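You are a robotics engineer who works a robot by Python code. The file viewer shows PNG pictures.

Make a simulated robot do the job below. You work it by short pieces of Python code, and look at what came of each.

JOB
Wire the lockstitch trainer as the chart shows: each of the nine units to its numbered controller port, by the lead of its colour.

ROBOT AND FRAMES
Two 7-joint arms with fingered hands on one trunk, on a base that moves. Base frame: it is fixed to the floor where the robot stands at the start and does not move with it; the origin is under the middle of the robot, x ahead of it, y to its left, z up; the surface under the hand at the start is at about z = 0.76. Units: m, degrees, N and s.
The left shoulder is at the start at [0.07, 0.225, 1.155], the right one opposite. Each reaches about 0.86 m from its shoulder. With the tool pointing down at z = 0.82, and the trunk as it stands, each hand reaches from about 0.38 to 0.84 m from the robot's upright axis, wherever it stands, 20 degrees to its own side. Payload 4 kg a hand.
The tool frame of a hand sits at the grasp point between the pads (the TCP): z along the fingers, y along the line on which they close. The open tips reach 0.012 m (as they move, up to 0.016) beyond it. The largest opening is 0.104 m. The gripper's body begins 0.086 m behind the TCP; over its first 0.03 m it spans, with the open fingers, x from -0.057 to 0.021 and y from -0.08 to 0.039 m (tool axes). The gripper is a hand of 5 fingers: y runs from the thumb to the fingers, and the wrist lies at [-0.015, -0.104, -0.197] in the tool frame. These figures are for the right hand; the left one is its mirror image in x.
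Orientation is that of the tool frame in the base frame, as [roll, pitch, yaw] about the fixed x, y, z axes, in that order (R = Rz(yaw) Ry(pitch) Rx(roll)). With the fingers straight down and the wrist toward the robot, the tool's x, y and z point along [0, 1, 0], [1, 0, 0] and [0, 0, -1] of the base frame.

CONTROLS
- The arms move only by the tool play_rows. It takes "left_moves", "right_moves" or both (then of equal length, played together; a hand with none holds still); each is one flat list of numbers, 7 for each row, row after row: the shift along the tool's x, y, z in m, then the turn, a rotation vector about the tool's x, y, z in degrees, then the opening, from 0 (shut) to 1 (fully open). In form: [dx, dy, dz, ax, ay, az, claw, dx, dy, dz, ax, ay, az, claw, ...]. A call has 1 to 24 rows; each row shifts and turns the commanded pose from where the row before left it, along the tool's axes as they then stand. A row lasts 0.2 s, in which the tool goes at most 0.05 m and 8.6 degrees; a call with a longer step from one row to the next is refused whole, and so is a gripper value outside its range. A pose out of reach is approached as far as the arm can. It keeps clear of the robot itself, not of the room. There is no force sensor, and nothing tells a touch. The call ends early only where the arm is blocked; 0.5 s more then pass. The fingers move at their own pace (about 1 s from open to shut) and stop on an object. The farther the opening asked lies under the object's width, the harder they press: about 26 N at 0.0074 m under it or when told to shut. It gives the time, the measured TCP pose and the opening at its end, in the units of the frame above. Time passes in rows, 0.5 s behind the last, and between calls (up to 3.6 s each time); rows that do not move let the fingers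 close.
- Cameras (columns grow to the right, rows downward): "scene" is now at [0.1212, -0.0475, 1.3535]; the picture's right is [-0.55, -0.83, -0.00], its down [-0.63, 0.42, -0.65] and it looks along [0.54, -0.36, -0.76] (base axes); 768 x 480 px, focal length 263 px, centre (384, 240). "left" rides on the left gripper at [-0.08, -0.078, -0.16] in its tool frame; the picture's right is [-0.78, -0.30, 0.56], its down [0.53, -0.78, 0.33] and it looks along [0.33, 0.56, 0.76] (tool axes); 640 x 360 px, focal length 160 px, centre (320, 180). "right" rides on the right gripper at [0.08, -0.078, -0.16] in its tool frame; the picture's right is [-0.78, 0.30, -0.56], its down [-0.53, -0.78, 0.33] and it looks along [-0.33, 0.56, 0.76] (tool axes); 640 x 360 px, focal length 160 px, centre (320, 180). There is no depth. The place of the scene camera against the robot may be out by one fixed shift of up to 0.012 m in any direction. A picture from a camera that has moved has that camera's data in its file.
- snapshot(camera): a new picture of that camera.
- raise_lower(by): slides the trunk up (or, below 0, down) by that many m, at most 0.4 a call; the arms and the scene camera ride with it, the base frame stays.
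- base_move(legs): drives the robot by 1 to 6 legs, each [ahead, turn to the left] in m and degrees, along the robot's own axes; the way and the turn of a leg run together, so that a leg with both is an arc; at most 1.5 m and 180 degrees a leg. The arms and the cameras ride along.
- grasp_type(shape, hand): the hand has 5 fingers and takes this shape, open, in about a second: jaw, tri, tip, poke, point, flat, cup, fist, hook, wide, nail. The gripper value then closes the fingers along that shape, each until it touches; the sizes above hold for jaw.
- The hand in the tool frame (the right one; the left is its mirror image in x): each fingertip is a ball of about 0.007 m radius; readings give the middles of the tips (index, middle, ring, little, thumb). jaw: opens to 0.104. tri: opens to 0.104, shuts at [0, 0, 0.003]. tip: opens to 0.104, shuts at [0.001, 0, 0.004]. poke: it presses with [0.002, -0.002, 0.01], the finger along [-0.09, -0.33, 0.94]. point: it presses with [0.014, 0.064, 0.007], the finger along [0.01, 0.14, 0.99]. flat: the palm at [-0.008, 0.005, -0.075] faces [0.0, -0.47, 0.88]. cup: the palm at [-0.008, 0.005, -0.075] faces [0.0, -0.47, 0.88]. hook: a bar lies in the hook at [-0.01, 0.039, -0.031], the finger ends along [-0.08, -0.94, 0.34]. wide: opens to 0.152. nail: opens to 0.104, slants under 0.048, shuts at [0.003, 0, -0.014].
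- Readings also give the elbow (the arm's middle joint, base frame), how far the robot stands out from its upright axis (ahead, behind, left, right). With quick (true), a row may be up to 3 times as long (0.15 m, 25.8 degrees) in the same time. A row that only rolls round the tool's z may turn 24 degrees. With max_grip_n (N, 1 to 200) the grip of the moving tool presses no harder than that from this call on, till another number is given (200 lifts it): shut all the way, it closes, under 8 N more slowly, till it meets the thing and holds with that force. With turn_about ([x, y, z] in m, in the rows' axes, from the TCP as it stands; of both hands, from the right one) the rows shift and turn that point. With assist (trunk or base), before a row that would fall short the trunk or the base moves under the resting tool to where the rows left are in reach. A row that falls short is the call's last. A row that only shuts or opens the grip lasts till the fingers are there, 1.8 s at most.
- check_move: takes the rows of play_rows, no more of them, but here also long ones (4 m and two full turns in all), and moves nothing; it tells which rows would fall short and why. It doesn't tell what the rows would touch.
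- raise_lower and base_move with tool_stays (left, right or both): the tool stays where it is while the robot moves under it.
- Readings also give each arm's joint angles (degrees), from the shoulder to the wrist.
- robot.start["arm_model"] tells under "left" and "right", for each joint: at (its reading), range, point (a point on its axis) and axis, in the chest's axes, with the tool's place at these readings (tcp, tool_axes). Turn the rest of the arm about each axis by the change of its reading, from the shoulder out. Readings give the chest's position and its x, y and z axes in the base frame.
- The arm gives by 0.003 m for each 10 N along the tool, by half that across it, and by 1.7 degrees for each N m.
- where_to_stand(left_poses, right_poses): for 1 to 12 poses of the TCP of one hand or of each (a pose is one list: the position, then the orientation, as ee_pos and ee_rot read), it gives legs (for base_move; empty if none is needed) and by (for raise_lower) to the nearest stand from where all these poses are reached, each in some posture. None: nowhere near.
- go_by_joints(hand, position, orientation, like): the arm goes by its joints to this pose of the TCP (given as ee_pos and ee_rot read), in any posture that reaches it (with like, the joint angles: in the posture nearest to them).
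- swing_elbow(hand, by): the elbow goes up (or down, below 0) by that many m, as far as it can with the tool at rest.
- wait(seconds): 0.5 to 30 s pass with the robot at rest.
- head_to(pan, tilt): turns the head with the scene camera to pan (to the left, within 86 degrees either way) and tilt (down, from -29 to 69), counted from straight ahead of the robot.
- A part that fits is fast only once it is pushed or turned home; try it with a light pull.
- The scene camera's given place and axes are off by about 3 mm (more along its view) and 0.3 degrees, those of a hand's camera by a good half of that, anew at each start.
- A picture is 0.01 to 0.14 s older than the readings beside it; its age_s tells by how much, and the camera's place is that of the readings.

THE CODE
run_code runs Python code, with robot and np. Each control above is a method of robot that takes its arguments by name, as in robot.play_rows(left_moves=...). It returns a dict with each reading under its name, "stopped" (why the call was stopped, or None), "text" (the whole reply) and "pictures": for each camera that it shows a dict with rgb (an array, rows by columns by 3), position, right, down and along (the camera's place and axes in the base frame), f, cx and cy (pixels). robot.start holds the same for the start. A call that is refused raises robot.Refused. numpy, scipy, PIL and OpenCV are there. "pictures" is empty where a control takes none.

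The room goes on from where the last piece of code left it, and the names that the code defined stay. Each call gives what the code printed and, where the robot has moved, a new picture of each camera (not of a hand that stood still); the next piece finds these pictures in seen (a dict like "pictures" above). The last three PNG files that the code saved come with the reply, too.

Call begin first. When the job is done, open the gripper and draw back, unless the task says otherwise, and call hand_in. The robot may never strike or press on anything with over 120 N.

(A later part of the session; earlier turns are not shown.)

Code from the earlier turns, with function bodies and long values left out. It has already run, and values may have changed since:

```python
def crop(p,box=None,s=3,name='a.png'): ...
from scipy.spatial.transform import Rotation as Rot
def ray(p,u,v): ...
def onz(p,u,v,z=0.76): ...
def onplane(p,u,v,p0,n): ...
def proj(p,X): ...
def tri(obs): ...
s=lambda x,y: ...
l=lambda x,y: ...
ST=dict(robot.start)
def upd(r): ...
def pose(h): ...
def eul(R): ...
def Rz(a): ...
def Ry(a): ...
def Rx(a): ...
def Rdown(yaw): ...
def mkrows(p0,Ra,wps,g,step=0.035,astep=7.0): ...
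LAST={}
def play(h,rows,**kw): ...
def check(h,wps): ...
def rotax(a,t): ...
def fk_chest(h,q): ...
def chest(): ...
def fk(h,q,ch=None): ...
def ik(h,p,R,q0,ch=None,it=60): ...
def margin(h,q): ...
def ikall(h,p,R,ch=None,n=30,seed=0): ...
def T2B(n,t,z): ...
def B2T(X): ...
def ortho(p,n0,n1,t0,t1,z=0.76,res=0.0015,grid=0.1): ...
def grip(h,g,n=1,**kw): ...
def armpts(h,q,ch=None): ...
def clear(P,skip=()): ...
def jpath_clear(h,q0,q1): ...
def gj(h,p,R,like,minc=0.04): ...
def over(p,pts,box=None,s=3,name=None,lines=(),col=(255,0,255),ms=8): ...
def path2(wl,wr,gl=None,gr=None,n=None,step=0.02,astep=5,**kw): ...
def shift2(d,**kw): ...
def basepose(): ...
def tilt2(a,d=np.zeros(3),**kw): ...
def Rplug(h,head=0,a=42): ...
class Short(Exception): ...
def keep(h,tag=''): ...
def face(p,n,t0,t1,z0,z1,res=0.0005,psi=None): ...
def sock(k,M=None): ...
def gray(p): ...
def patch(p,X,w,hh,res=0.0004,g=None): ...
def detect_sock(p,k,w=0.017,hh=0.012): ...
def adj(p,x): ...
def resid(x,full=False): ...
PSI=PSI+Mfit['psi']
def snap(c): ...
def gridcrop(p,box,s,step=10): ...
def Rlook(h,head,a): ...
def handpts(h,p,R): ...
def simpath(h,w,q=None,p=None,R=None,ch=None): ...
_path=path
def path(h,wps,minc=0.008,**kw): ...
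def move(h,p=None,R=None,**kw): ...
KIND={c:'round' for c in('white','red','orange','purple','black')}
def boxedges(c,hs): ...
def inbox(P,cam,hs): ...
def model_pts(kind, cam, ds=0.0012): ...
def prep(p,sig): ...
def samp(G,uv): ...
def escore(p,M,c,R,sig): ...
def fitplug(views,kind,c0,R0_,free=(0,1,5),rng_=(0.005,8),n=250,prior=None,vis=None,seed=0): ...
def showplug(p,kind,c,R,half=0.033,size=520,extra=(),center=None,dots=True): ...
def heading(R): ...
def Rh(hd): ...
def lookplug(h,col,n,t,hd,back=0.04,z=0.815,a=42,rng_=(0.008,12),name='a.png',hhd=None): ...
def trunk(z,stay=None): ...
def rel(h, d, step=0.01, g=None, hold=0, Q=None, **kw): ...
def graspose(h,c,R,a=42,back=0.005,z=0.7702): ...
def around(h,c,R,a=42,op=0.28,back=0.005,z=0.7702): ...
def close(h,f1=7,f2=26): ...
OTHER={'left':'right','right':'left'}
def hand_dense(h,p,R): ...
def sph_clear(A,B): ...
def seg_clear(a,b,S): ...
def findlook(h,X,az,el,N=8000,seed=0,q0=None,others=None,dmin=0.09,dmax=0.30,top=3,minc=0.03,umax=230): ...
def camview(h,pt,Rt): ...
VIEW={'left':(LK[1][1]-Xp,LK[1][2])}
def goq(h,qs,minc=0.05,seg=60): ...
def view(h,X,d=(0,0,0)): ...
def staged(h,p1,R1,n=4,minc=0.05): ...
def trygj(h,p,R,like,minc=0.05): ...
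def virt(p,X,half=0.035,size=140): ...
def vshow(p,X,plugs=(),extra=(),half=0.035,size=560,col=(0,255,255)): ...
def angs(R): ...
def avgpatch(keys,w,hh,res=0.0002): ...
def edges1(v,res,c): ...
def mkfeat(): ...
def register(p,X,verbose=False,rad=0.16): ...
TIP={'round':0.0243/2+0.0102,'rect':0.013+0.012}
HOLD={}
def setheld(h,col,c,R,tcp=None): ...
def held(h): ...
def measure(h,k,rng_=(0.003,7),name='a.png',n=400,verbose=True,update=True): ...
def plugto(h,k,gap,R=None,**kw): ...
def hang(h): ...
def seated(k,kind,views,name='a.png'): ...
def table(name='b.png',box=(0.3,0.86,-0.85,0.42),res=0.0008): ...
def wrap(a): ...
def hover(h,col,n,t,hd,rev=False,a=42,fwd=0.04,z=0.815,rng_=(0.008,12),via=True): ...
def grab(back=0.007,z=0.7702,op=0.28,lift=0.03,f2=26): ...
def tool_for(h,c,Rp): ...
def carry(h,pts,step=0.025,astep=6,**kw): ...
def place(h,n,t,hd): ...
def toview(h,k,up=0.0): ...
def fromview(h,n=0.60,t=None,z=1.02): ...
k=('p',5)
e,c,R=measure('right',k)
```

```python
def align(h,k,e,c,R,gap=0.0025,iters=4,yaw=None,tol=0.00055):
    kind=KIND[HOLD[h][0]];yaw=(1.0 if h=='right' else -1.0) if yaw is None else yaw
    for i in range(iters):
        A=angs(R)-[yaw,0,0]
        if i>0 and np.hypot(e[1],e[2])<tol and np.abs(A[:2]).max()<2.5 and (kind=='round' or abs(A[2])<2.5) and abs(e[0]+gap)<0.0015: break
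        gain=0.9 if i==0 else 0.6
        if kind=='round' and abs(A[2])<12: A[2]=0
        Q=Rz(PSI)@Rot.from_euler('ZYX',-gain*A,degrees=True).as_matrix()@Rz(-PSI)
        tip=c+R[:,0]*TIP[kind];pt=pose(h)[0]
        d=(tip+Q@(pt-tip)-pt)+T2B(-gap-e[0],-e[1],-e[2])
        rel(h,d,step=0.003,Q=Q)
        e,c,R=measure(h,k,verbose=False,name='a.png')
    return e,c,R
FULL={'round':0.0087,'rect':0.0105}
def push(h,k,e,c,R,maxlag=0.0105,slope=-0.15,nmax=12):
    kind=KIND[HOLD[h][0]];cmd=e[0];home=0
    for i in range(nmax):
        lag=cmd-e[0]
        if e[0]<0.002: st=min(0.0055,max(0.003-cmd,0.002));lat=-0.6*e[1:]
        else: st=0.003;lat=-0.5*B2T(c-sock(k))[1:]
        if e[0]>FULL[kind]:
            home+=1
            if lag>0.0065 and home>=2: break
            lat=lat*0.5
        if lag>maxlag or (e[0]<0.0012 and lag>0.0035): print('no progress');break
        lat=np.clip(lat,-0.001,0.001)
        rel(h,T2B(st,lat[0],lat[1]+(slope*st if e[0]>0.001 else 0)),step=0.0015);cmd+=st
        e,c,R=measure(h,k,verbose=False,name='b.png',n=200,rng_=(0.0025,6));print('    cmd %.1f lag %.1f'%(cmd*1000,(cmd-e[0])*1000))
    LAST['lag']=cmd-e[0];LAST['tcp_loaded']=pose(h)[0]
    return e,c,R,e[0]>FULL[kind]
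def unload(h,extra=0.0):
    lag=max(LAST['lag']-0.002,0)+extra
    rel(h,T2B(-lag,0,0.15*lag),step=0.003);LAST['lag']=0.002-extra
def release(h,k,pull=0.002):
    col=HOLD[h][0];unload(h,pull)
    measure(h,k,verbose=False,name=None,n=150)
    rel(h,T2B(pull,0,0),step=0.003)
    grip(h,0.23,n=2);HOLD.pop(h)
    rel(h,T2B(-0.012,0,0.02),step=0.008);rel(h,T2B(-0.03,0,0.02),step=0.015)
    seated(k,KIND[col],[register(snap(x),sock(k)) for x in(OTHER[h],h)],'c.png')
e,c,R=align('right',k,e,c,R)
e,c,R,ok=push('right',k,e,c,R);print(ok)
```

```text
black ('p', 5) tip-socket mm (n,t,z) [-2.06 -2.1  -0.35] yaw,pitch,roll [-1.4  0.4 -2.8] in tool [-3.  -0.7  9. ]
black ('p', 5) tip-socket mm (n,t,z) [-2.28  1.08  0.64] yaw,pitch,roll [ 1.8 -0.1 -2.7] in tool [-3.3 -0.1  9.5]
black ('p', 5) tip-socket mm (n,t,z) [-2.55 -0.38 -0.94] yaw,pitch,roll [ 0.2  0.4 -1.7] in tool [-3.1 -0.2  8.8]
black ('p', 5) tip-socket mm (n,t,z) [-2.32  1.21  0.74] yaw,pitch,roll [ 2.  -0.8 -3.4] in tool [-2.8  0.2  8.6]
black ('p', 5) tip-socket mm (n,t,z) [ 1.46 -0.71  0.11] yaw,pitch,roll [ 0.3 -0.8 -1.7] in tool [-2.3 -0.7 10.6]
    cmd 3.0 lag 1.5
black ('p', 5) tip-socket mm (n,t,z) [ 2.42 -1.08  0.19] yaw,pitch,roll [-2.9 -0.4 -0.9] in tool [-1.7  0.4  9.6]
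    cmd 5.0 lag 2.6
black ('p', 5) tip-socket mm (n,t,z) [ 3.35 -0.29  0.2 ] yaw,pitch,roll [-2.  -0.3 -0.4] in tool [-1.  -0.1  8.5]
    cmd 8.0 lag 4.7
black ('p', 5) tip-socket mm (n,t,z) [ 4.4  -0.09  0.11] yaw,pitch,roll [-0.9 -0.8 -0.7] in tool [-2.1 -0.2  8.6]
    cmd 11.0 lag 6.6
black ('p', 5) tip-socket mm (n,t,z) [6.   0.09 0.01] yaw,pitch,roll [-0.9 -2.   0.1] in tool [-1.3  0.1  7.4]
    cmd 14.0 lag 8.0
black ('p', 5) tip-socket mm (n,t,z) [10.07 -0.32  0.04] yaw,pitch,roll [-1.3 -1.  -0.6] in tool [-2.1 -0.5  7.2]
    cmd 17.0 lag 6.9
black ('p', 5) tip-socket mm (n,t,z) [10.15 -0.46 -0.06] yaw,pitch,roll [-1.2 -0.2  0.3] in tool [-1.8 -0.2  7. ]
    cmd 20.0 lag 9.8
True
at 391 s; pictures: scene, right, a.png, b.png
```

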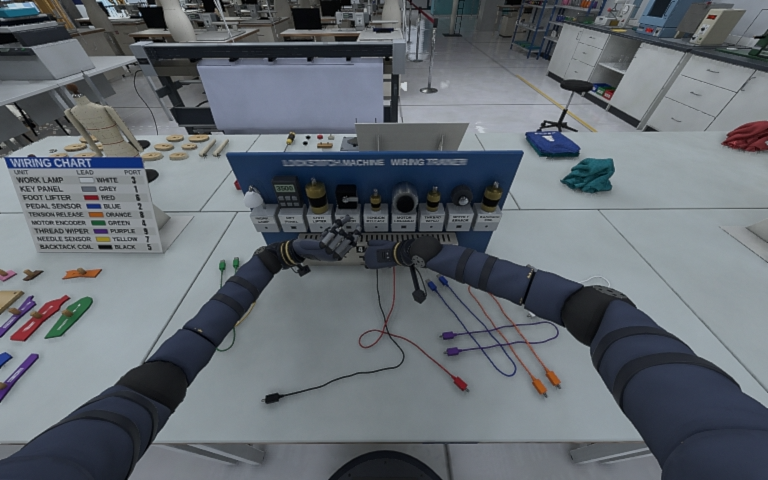

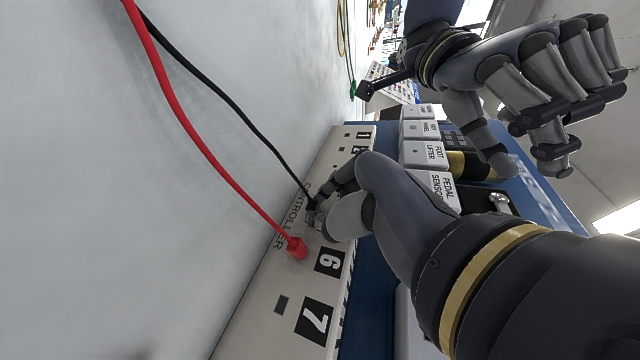

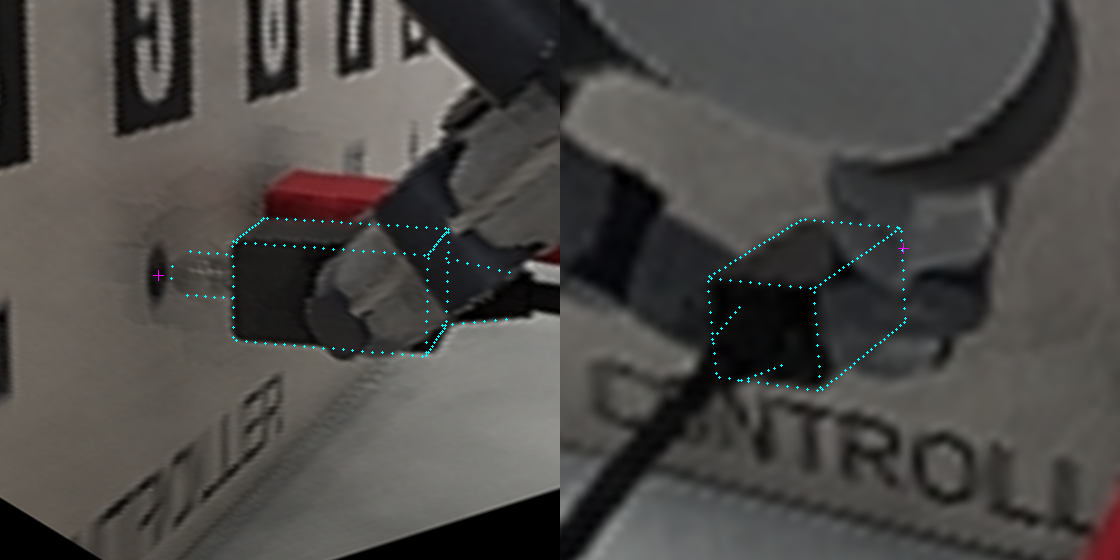

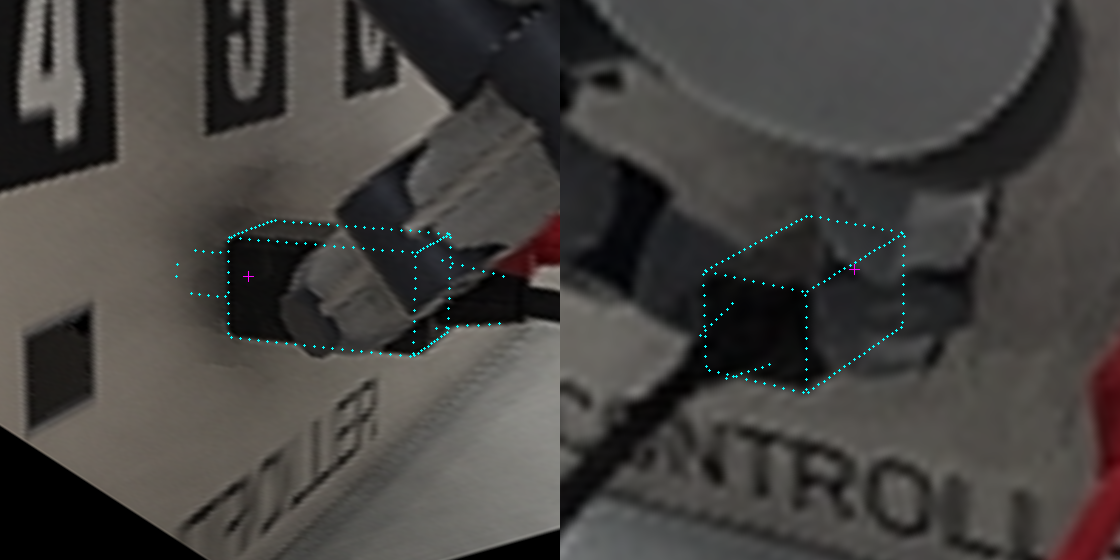

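```python
release('right',k)
seated(('p',6),'round',[register(snap(x),sock(('p',6))) for x in('left','right')],'a.png')
```

```text
black ('p', 5) tip-socket mm (n,t,z) [ 9.83 -0.07  0.21] yaw,pitch,roll [ 0.2 -0.5 -1.4] in tool [-2.6 -0.6  8.9]
('p', 5) seated: gap mm 0.4 [-0.3  0.1] [ 0.4  0.1 -1.9]
('p', 6) seated: gap mm 0.7 [-0.5 -1.2] [ 0.9 -1.8 -5. ]
at 396 s; pictures: scene, right, c.png, a.png
```

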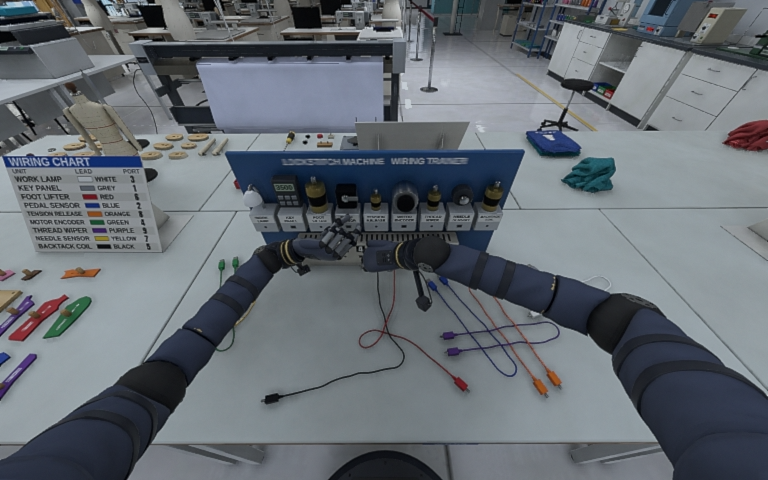

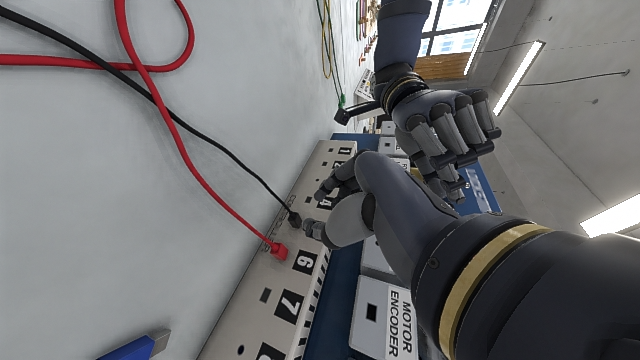

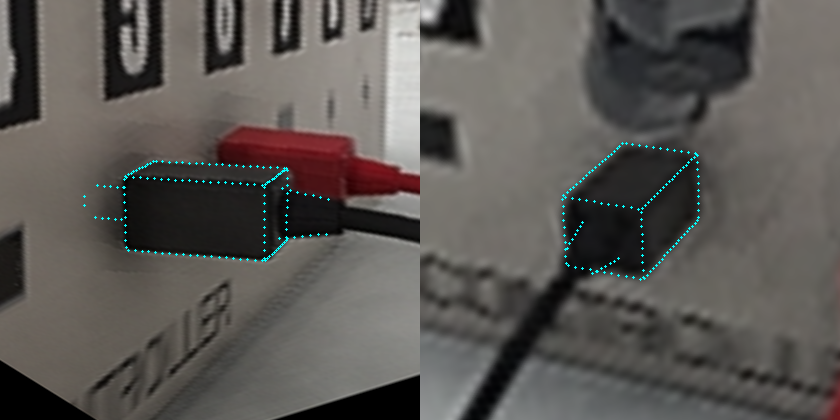

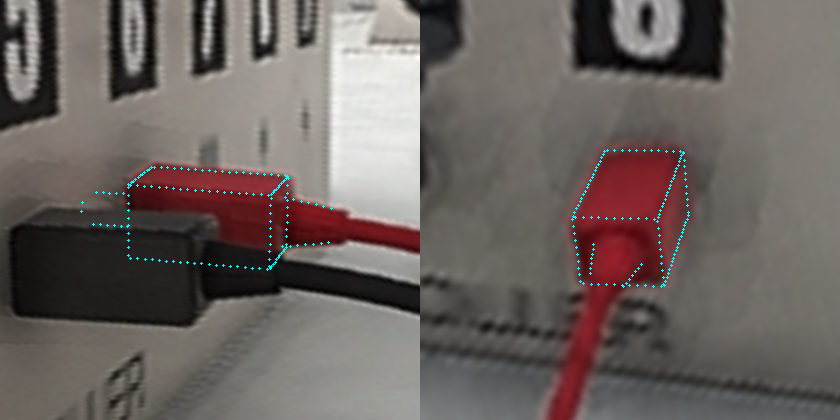

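```python
move('right',T2B(0.62,-0.3,0.93));move('right',T2B(0.60,-0.55,1.03),Rplug('right',25,50))
fromview('left')
trunk(1.36,stay='both')
def turn(h,p,hd0,hd1,a0,a1=None):
    a1=a0 if a1 is None else a1;n=max(1,int(np.ceil(abs(hd1-hd0)/45)));p0=pose(h)[0]
    return [(p0+(p-p0)*i/n,Rplug(h,hd0+(hd1-hd0)*i/n,a0+(a1-a0)*i/n)) for i in range(1,n+1)]
print(ST['left_joint angles'])
w=[(T2B(0.48,0.25,0.92),Rplug('left',-40,10))]+[(T2B(0.46,0.27,0.90),Rplug('left',hd,5)) for hd in(-85,-130,-170,-210)]
for i in range(1,6): print(simpath('left',w[:i])[:3])
print(check('left',w)[:300])
```

```text
[5.9, 75.7, -28.0, 89.3, -38.5, 56.6, 20.2]
(array([ 18.5241,  71.8817, -44.0314,  84.1121, -70.0939,  81.3276,  43.4029]), np.float64(9.846412803016392e-05), np.float64(33.67236456393489))
(array([ 28.2845,  64.5143, -53.5924,  84.1766, -95.0634, 100.2377,  17.5767]), np.float64(9.846412803016392e-05), np.float64(14.762309428447438))
(array([  32.1813,   64.382 ,  -63.4986,   96.8594, -117.4612,  103.8069,   -8.9421]), np.float64(9.846412803016392e-05), np.float64(10.972862937556101))
(array([  32.4144,   69.0654,  -72.7458,  110.2824, -139.2946,   96.9874,  -32.2717]), np.float64(9.846412803016392e-05), np.float64(10.972862937556101))
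(array([  30.3636,   77.8103,  -81.0821,  119.5733, -162.    ,   78.6274,  -54.6596]), np.float64(0.0018484836519353871), np.float64(2.0))
every row is in reach
left fingertips at the last pose, as now bent (base frame): [[0.546, 0.082, 0.897], [0.524, 0.071, 0.949], [0.512, 0.081, 0.958], [0.505, 0.088, 0.966], [0.512, 0.056, 0.898]]
at 407 s; pictures: scene, right, left
```

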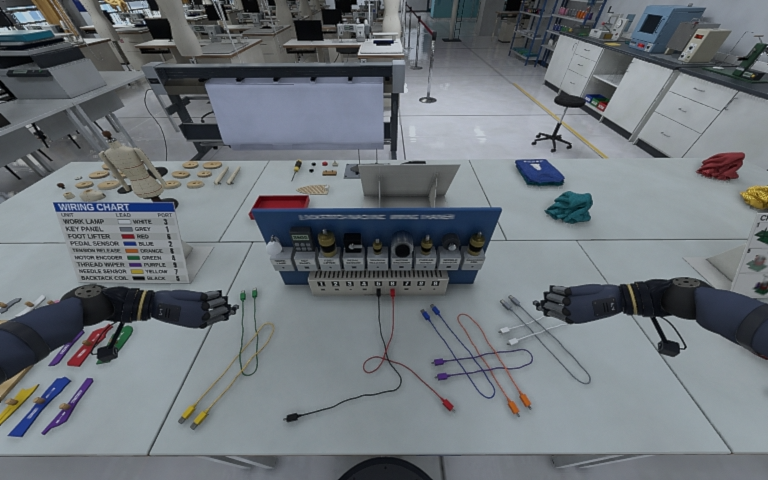

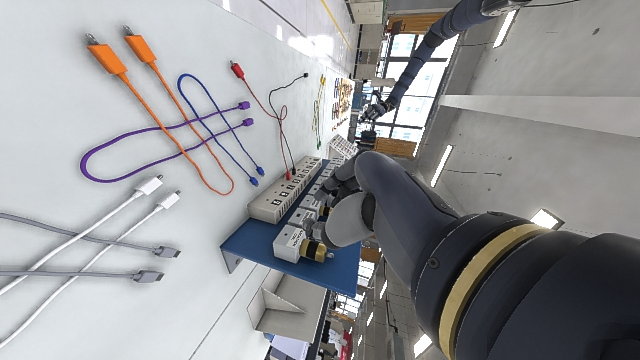

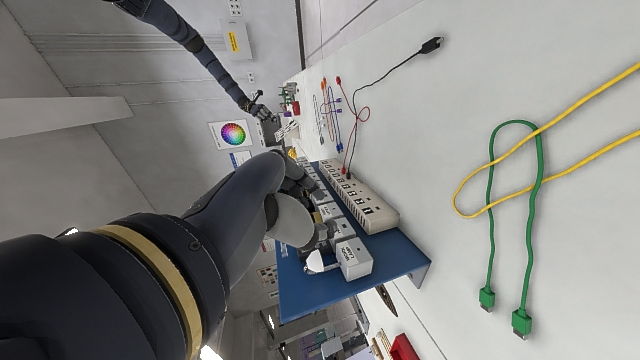

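```python
path('left',w[:4]);print(ST['left_joint angles'])
_path('left',[(T2B(0.40,0.31,0.86),Rplug('left',-208,5))]);print(ST['left_joint angles'])
hover('left','yellow',0.423,0.297,152,a=5,fwd=0.02,z=0.81,via=False)
```

```text
[32.8, 68.9, -73.0, 110.1, -139.3, 97.2, -32.4]
left at T [0.4089 0.3036 0.8672] err mm [ 8.9 -6.4  7.2] deg 5.6 w 0.0287 q [43.6, 79.7, -105.2, 115.8, -163.8, 72.7, -40.4]
clock: 414.9
left_ee_pos: [0.4949, 0.1201, 0.8672]
left_ee_rot: [180.0, -5.0, 134.7]
left_grip_width: 0.0287
left_shape: tip
left_fingertips: [[0.0, 0.0208, 0.004], [0.0086, -0.0031, -0.0465], [0.0254, -0.0068, -0.0549], [0.0357, -0.0074, -0.0619], [-0.0007, -0.0221, 0.0029]]
left_joint angles: [43.6, 79.7, -105.2, 115.8, -163.8, 72.7, -40.4]
left_elbow: [0.377, 0.2427, 1.2984]
left hand out of re
Traceback (most recent call last):
  File "code71", line 3, in <module>
    _path('left',[(T2B(0.40,0.31,0.86),Rplug('left',-208,5))]);print(ST['left_joint angles'])
    ~~~~~^^^^^^^^^^^^^^^^^^^^^^^^^^^^^^^^^^^^^^^^^^^^^^^^^^^^^
  File "code24", line 13, in path
    if r.get('stopped') or np.linalg.norm(e)>tol or ea>3: print(r['text'][:400]); raise Short()
                                                                                  ^^^^^^^^^^^^^
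Short
at 415 s; pictures: scene, left
```

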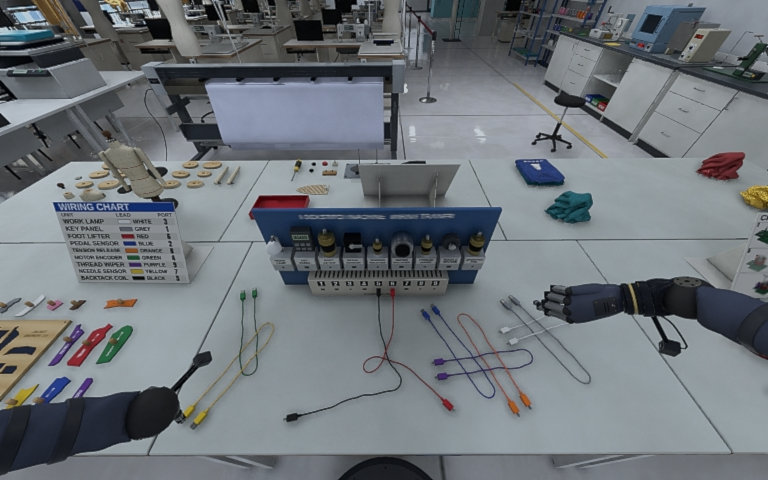

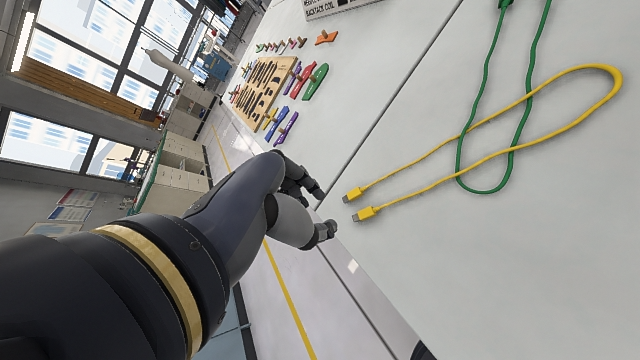

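```python
q0=np.array(ST['left_joint angles'])
def bestmargin(h,p,R,q0,ch=None):
    out=[];g=np.random.default_rng(0)
    for i in range(12):
        q,e=ik(h,p,R,q0+g.normal(0,15,7)*(i>0),ch)
        if e<1e-3: out.append((margin(h,q).min().round(),np.round(q).tolist()))
    return sorted(out,reverse=True)[:2]
for a in(-15,-5,5,15,30):
    print(a,bestmargin('left',T2B(0.423,0.297,0.77),Rplug('left',-208,a),q0))
```

```text
-15 []
-5 []
5 []
15 [(np.float64(9.0), [55.0, 57.0, -129.0, 94.0, -155.0, 68.0, -38.0]), (np.float64(8.0), [53.0, 58.0, -126.0, 94.0, -156.0, 68.0, -39.0])]
30 [(np.float64(21.0), [52.0, 52.0, -122.0, 87.0, -143.0, 77.0, -55.0]), (np.float64(21.0), [51.0, 52.0, -121.0, 87.0, -143.0, 78.0, -55.0])]
at 415 s; pictures: none, as the robot has not moved
```

```python
_path('left',[(T2B(0.40,0.31,0.85),Rplug('left',-200,30))])
hover('left','yellow',0.423,0.297,152,a=30,fwd=0.02,z=0.81,via=False)
```

```text
yellow at [0.4238 0.3    0.7664] heading 150.7 q [45.2, 61.2, -108.2, 96.8, -149.6, 84.5, -59.5]
at 417 s; pictures: scene, left, a.png
```

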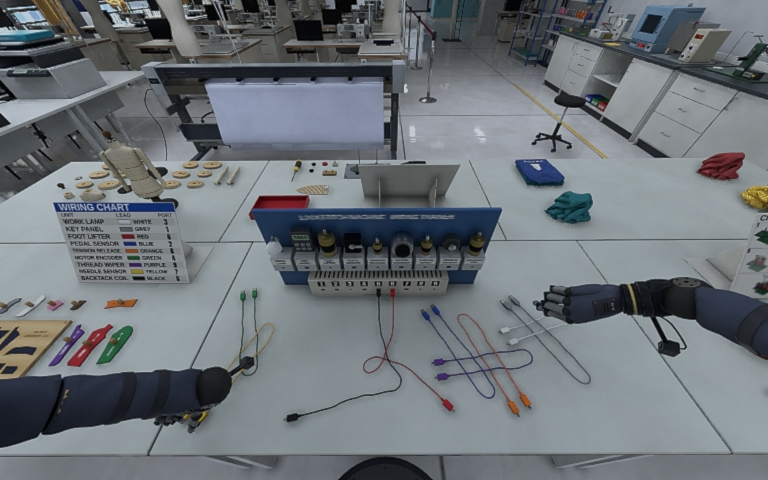

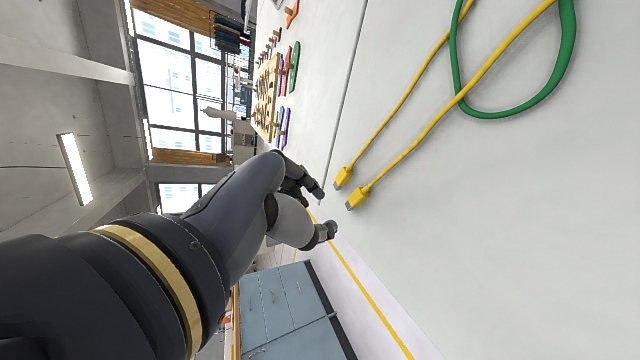

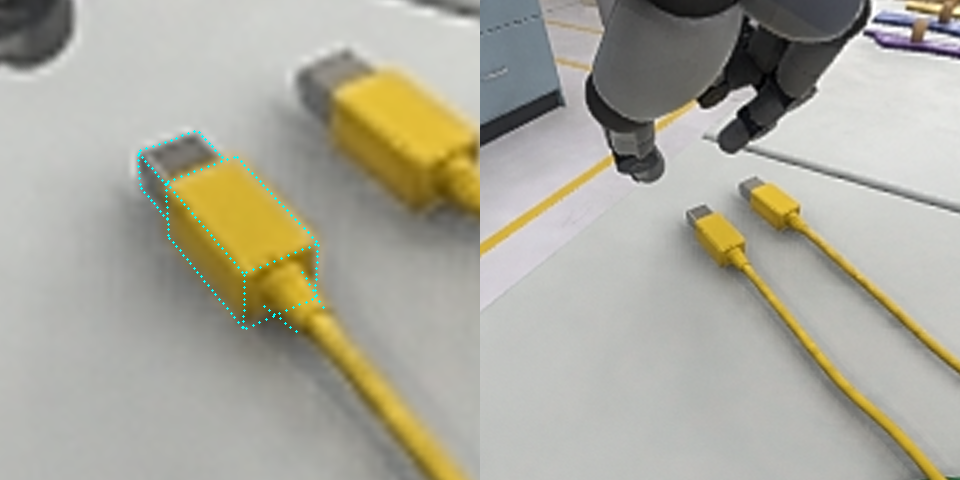

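```python
grab(op=0.25,f2=16,back=0.004)
def hp(h,n,t,z,hd,a): return (T2B(n,t,z),Rplug(h,hd,a))
w=[hp('left',0.44,0.27,0.84,-195,25),hp('left',0.46,0.2,0.85,-160,10),hp('left',0.50,0.09,0.85,-120,8),hp('left',0.55,0.03,0.84,-80,12),hp('left',0.61,0.0,0.82,-45,25)]
path('left',w,step=0.025,astep=6)
place('left',0.64,-0.005,-30)
move('left',T2B(0.58,0.15,0.98),Rplug('left',-30,30))
ps=table('c.png',(0.3,0.86,-0.5,0.42))
```

```text
around err mm [-1.2  0.6  1.3]
closed 0.0155 0.0105 [-0.0051, 0.012, 0.0045] [0.0015, -0.0122, 0.0035]
at 438 s; pictures: scene, left, b.png, c.png
```

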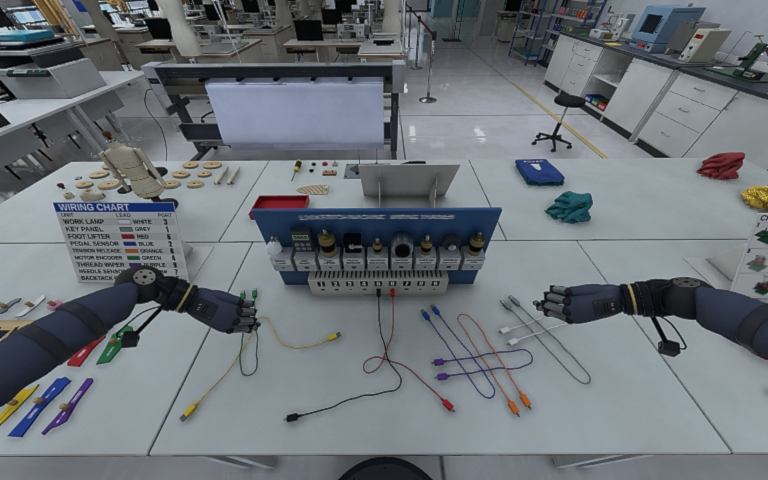

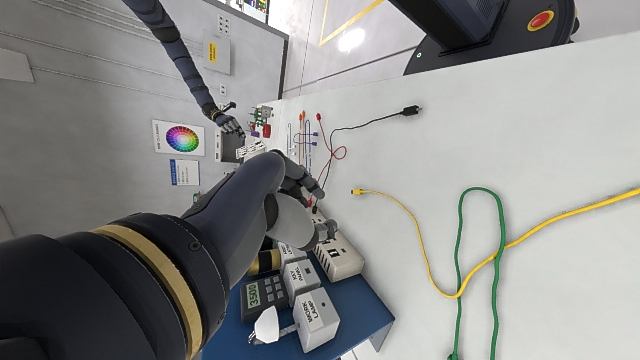

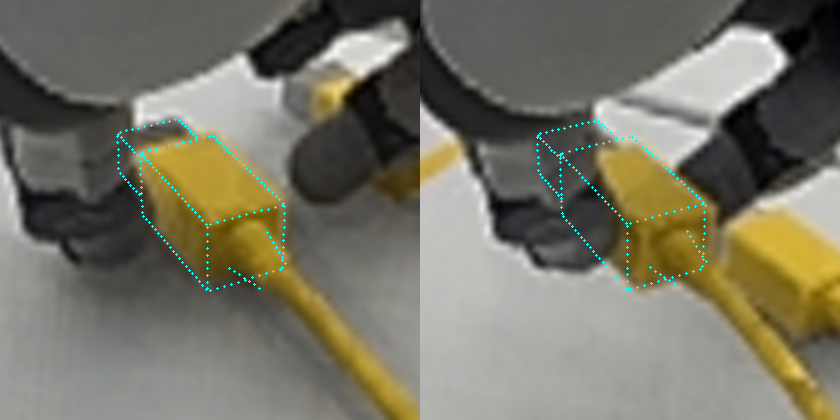

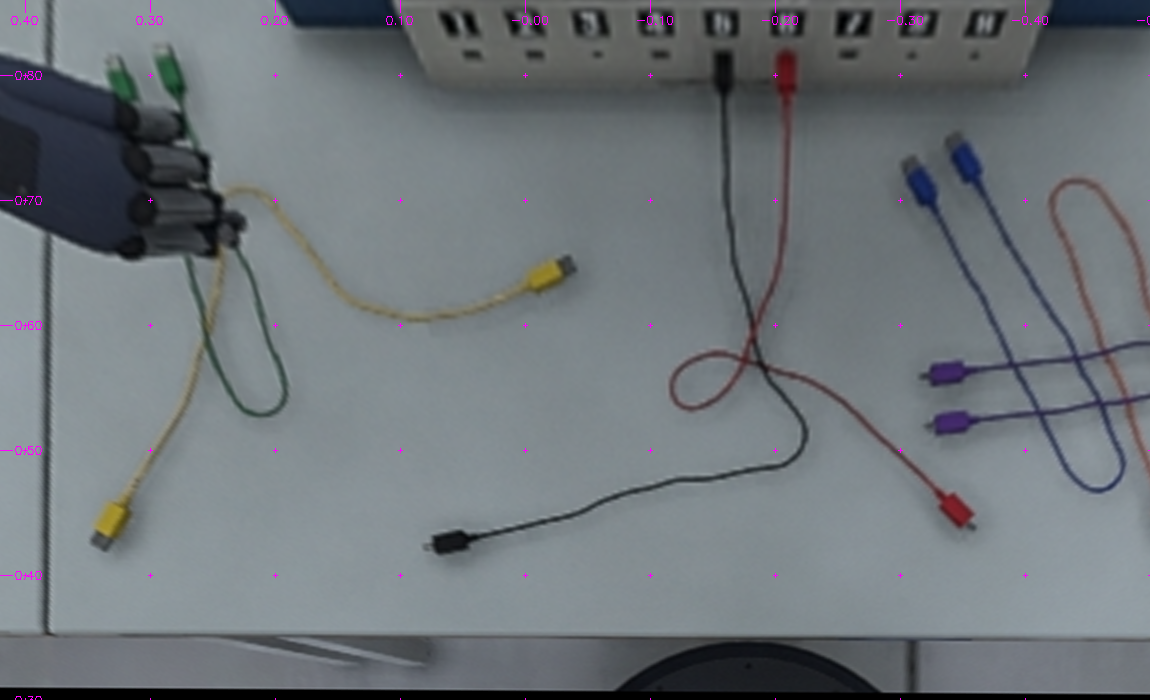

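```python
trunk(1.2,stay='both')
move('left',T2B(0.72,0.3,0.92),Rplug('left',10,42))
hover('left','green',0.797,0.322,17,fwd=0.02)
```

```text
green at [0.7867 0.3286 0.7664] heading 19.7 q [47.6, 43.9, -33.2, 33.7, -72.7, 53.2, 47.5]
at 445 s; pictures: scene, left, a.png
```

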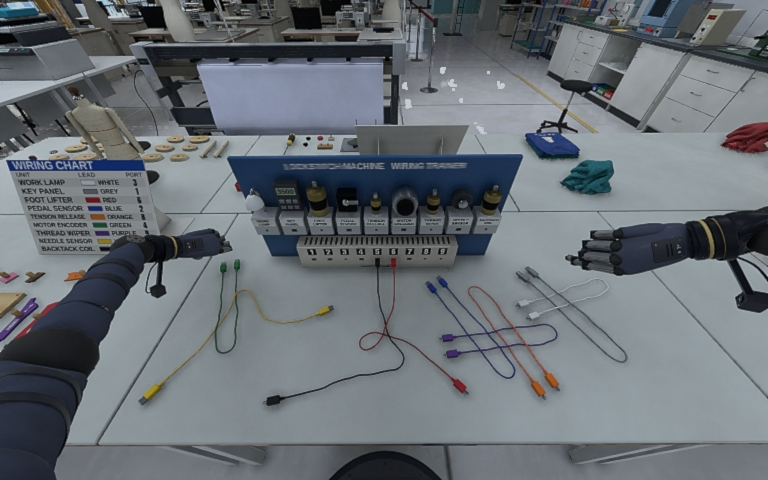

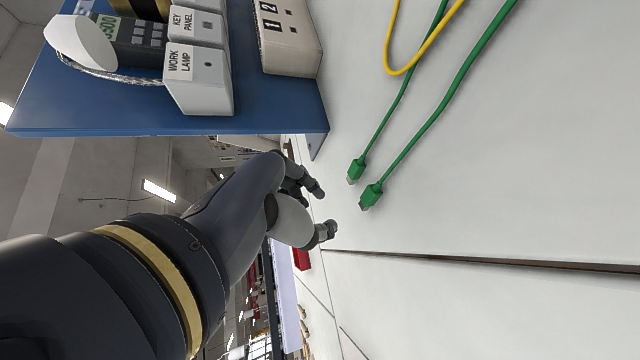

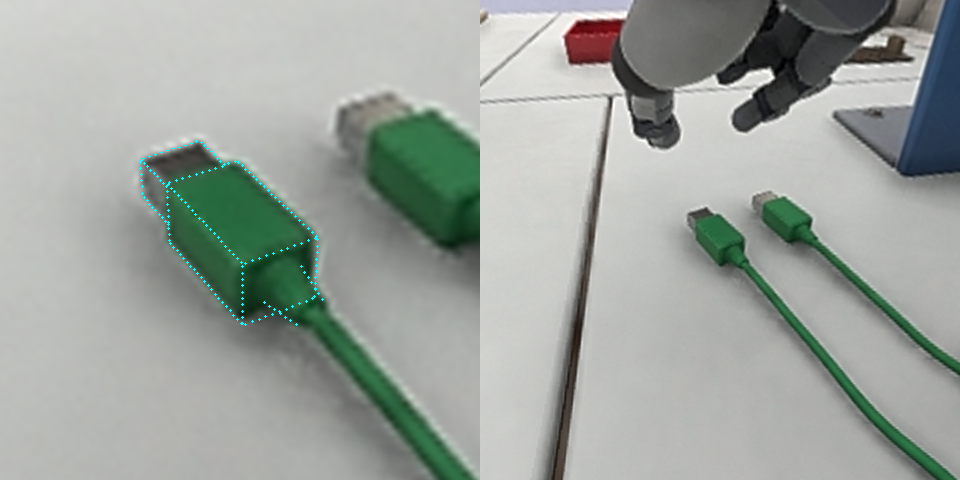

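```python
grab(op=0.25,f2=16,back=0.004,z=0.7714)
trunk(1.27,stay='both') if False else None
w=[hp('left',0.72,0.29,0.88,10,42),hp('left',0.62,0.16,0.88,-35,35),hp('left',0.54,0.06,0.83,-70,30)]
path('left',w,step=0.025,astep=6)
place('left',0.52,0.02,-75)
move('left',T2B(0.55,0.15,0.98),Rplug('left',-40,30))
trunk(1.36,stay='both')
ps=table('c.png',(0.3,0.86,-0.5,0.42))
```

```text
around err mm [-0.7  1.1  0.6]
closed 0.0121 0.0124 [-0.0012, 0.0119, 0.0039] [0.0001, -0.0128, 0.0018]
at 466 s; pictures: scene, left, b.png, c.png
```

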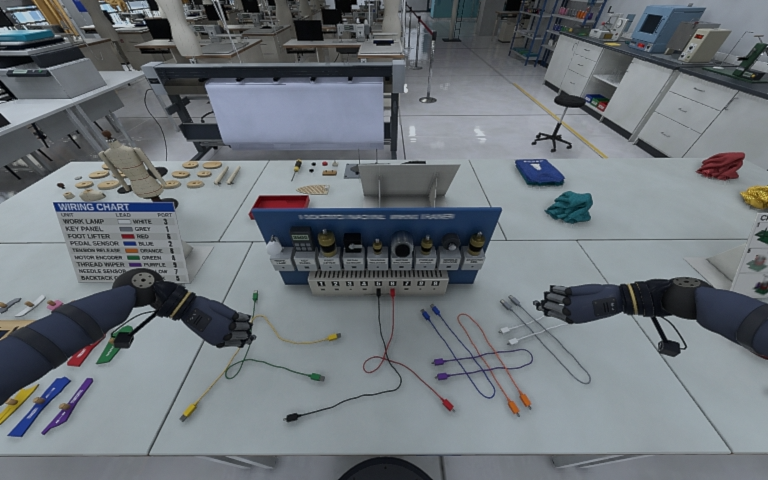

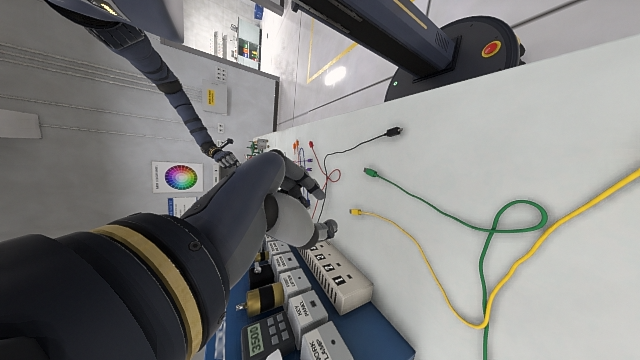

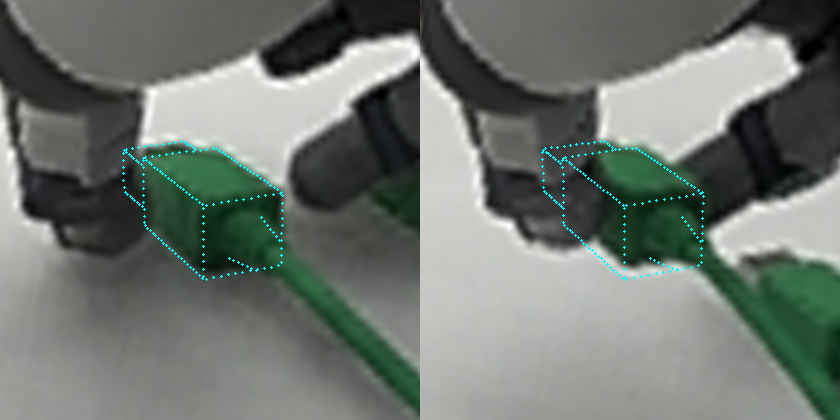

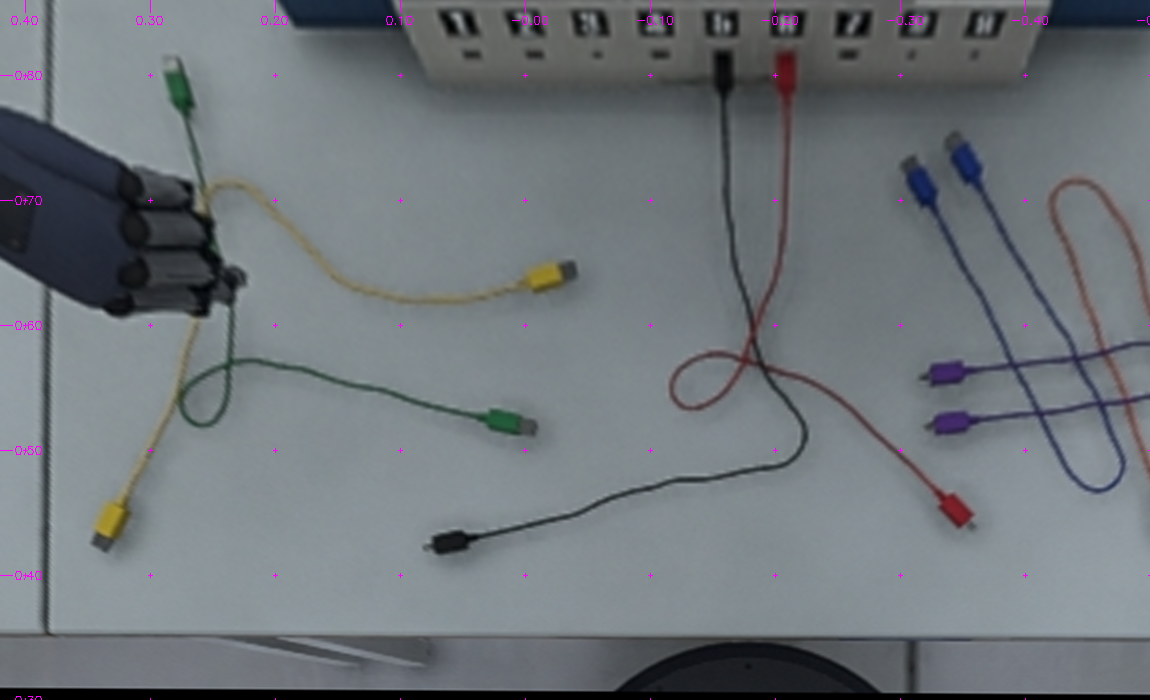

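```python
path('left',[hp('left',0.48,0.25,0.92,hd,8) for hd in(-85,-130,-170)]+[hp('left',0.42,0.33,0.86,-198,30)])
hover('left','yellow',0.438,0.334,152,a=30,fwd=0.02,z=0.81,via=False)
grab(op=0.26,f2=16,back=0.004,z=0.7716)
w=[hp('left',0.45,0.30,0.88,-195,25),hp('left',0.46,0.2,0.95,-160,10),hp('left',0.46,0.05,0.97,-130,8),hp('left',0.45,-0.08,0.92,-110,12),hp('left',0.43,-0.14,0.83,-100,25)]
print(simpath('left',w)[:3])
```

```text
yellow at [0.4406 0.3377 0.7664] heading 153.1 q [32.9, 64.5, -89.6, 92.2, -153.8, 81.9, -69.9]
around err mm [ 0.1 -0.7 -0.1]
closed 0.0064 0.0066 [-0.0014, 0.0121, 0.0053] [0.0009, -0.012, 0.003]
(array([ 36.6703,  23.1005, -77.4872,  82.9609, -94.414 ,  85.1556,  34.8111]), np.float64(0.0034638350871720115), np.float64(2.0))
at 479 s; pictures: scene, left, a.png, b.png
```

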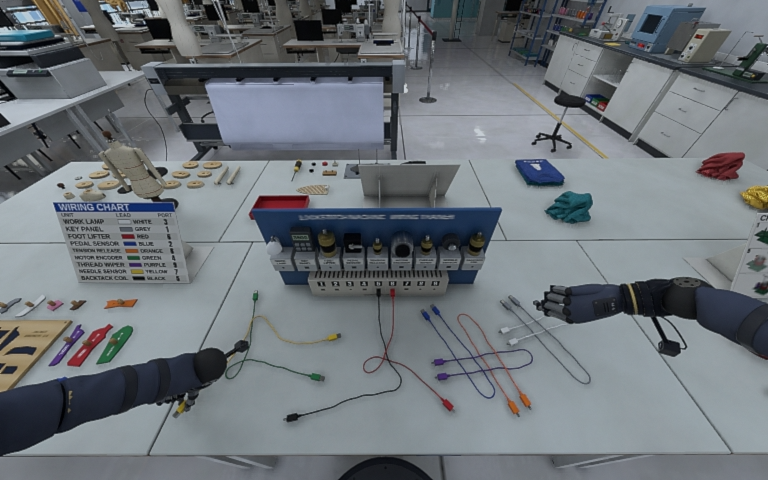

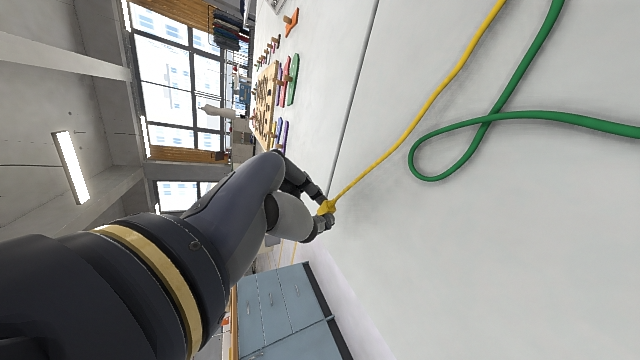

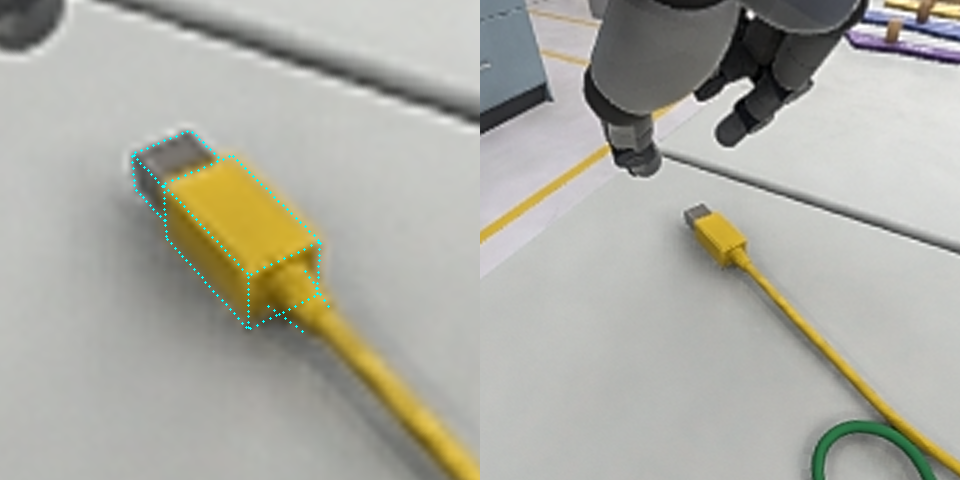

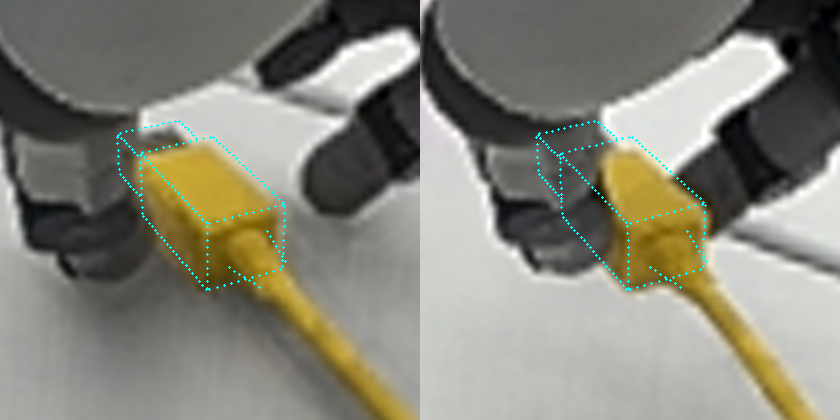

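```python
w=[hp('left',0.45,0.30,0.87,-195,25),hp('left',0.45,0.2,0.92,-160,8),hp('left',0.44,0.05,0.92,-125,5),hp('left',0.44,-0.08,0.89,-105,12),hp('left',0.43,-0.13,0.83,-100,25)]
path('left',w,step=0.025,astep=6)
place('left',0.425,-0.15,-95)
move('left',T2B(0.50,0.12,0.98),Rplug('left',-60,25))
ps=table('c.png',(0.3,0.86,-0.5,0.42))
```

```text
at 494 s; pictures: scene, left, c.png
```

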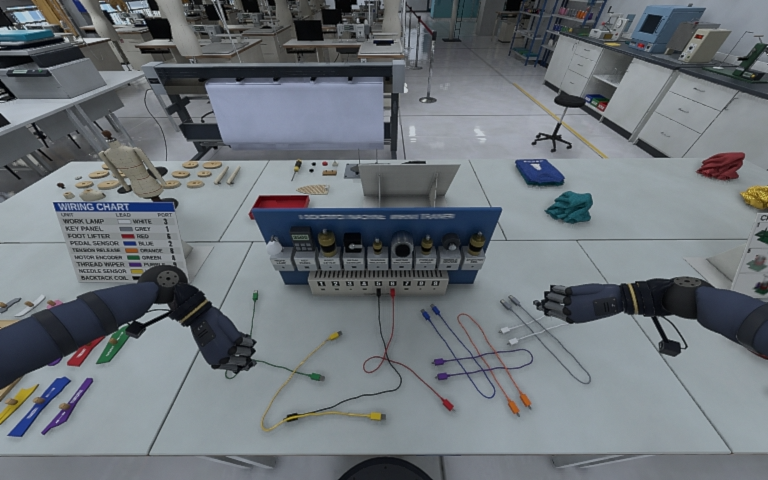

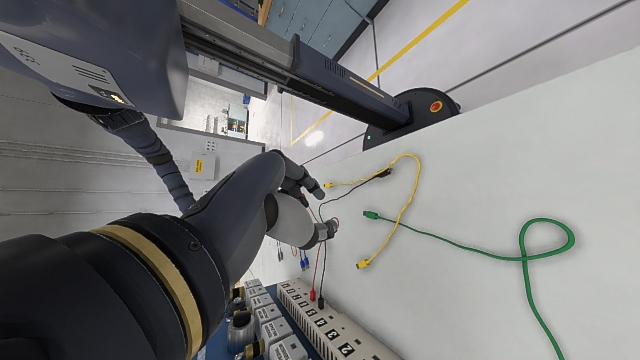

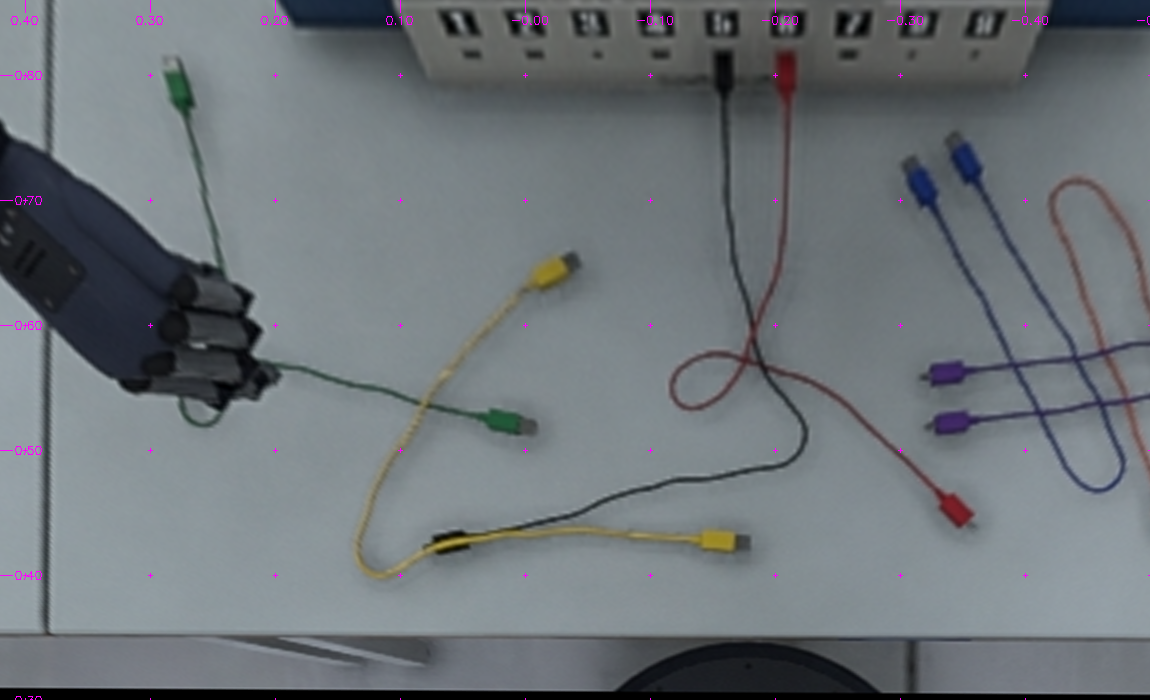

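```python
trunk(1.22,stay='both')
move('left',T2B(0.62,0.02,0.90),Rplug('left',-58,42))
hover('left','yellow',0.641,-0.015,-61,fwd=0.02)
grab(z=0.7714)
k=('p',7)
carry('left',[(0.63,-0.04,0.90,-55),(0.64,-0.16,0.92,-30),(0.68,-0.24,0.86,-5),(0.72,-0.251,0.812,0)])
plugto('left',k,0.008,step=0.015,minc=0.002)
toview('right',k)
e,c,R=measure('left',k,name='c.png')
```

```text
yellow at [ 0.6383 -0.014   0.7664] heading -61.5 q [46.6, 38.8, -60.7, 70.9, -65.8, 77.2, 29.1]
around err mm [ 0.3  0.4 -1.3]
closed 0.0097 0.0101 [-0.0003, 0.0117, 0.0034] [0.0002, -0.0131, 0.0027]
reg n 328 med|r| 0.13 shift mm [0.1 0.7 0.9] rot [-0.3  1.2 -0.2]
reg n 124 med|r| 0.11 shift mm [-1.4 -0.1  0. ] rot [-0.2 -0.3  0.5]
yellow ('p', 7) tip-socket mm (n,t,z) [-7.41 -0.09  1.71] yaw,pitch,roll [ 2.  -1.1  2.4] in tool [2.2 1.5 8.8]
at 515 s; pictures: scene, right, left, a.png, b.png, c.png
```

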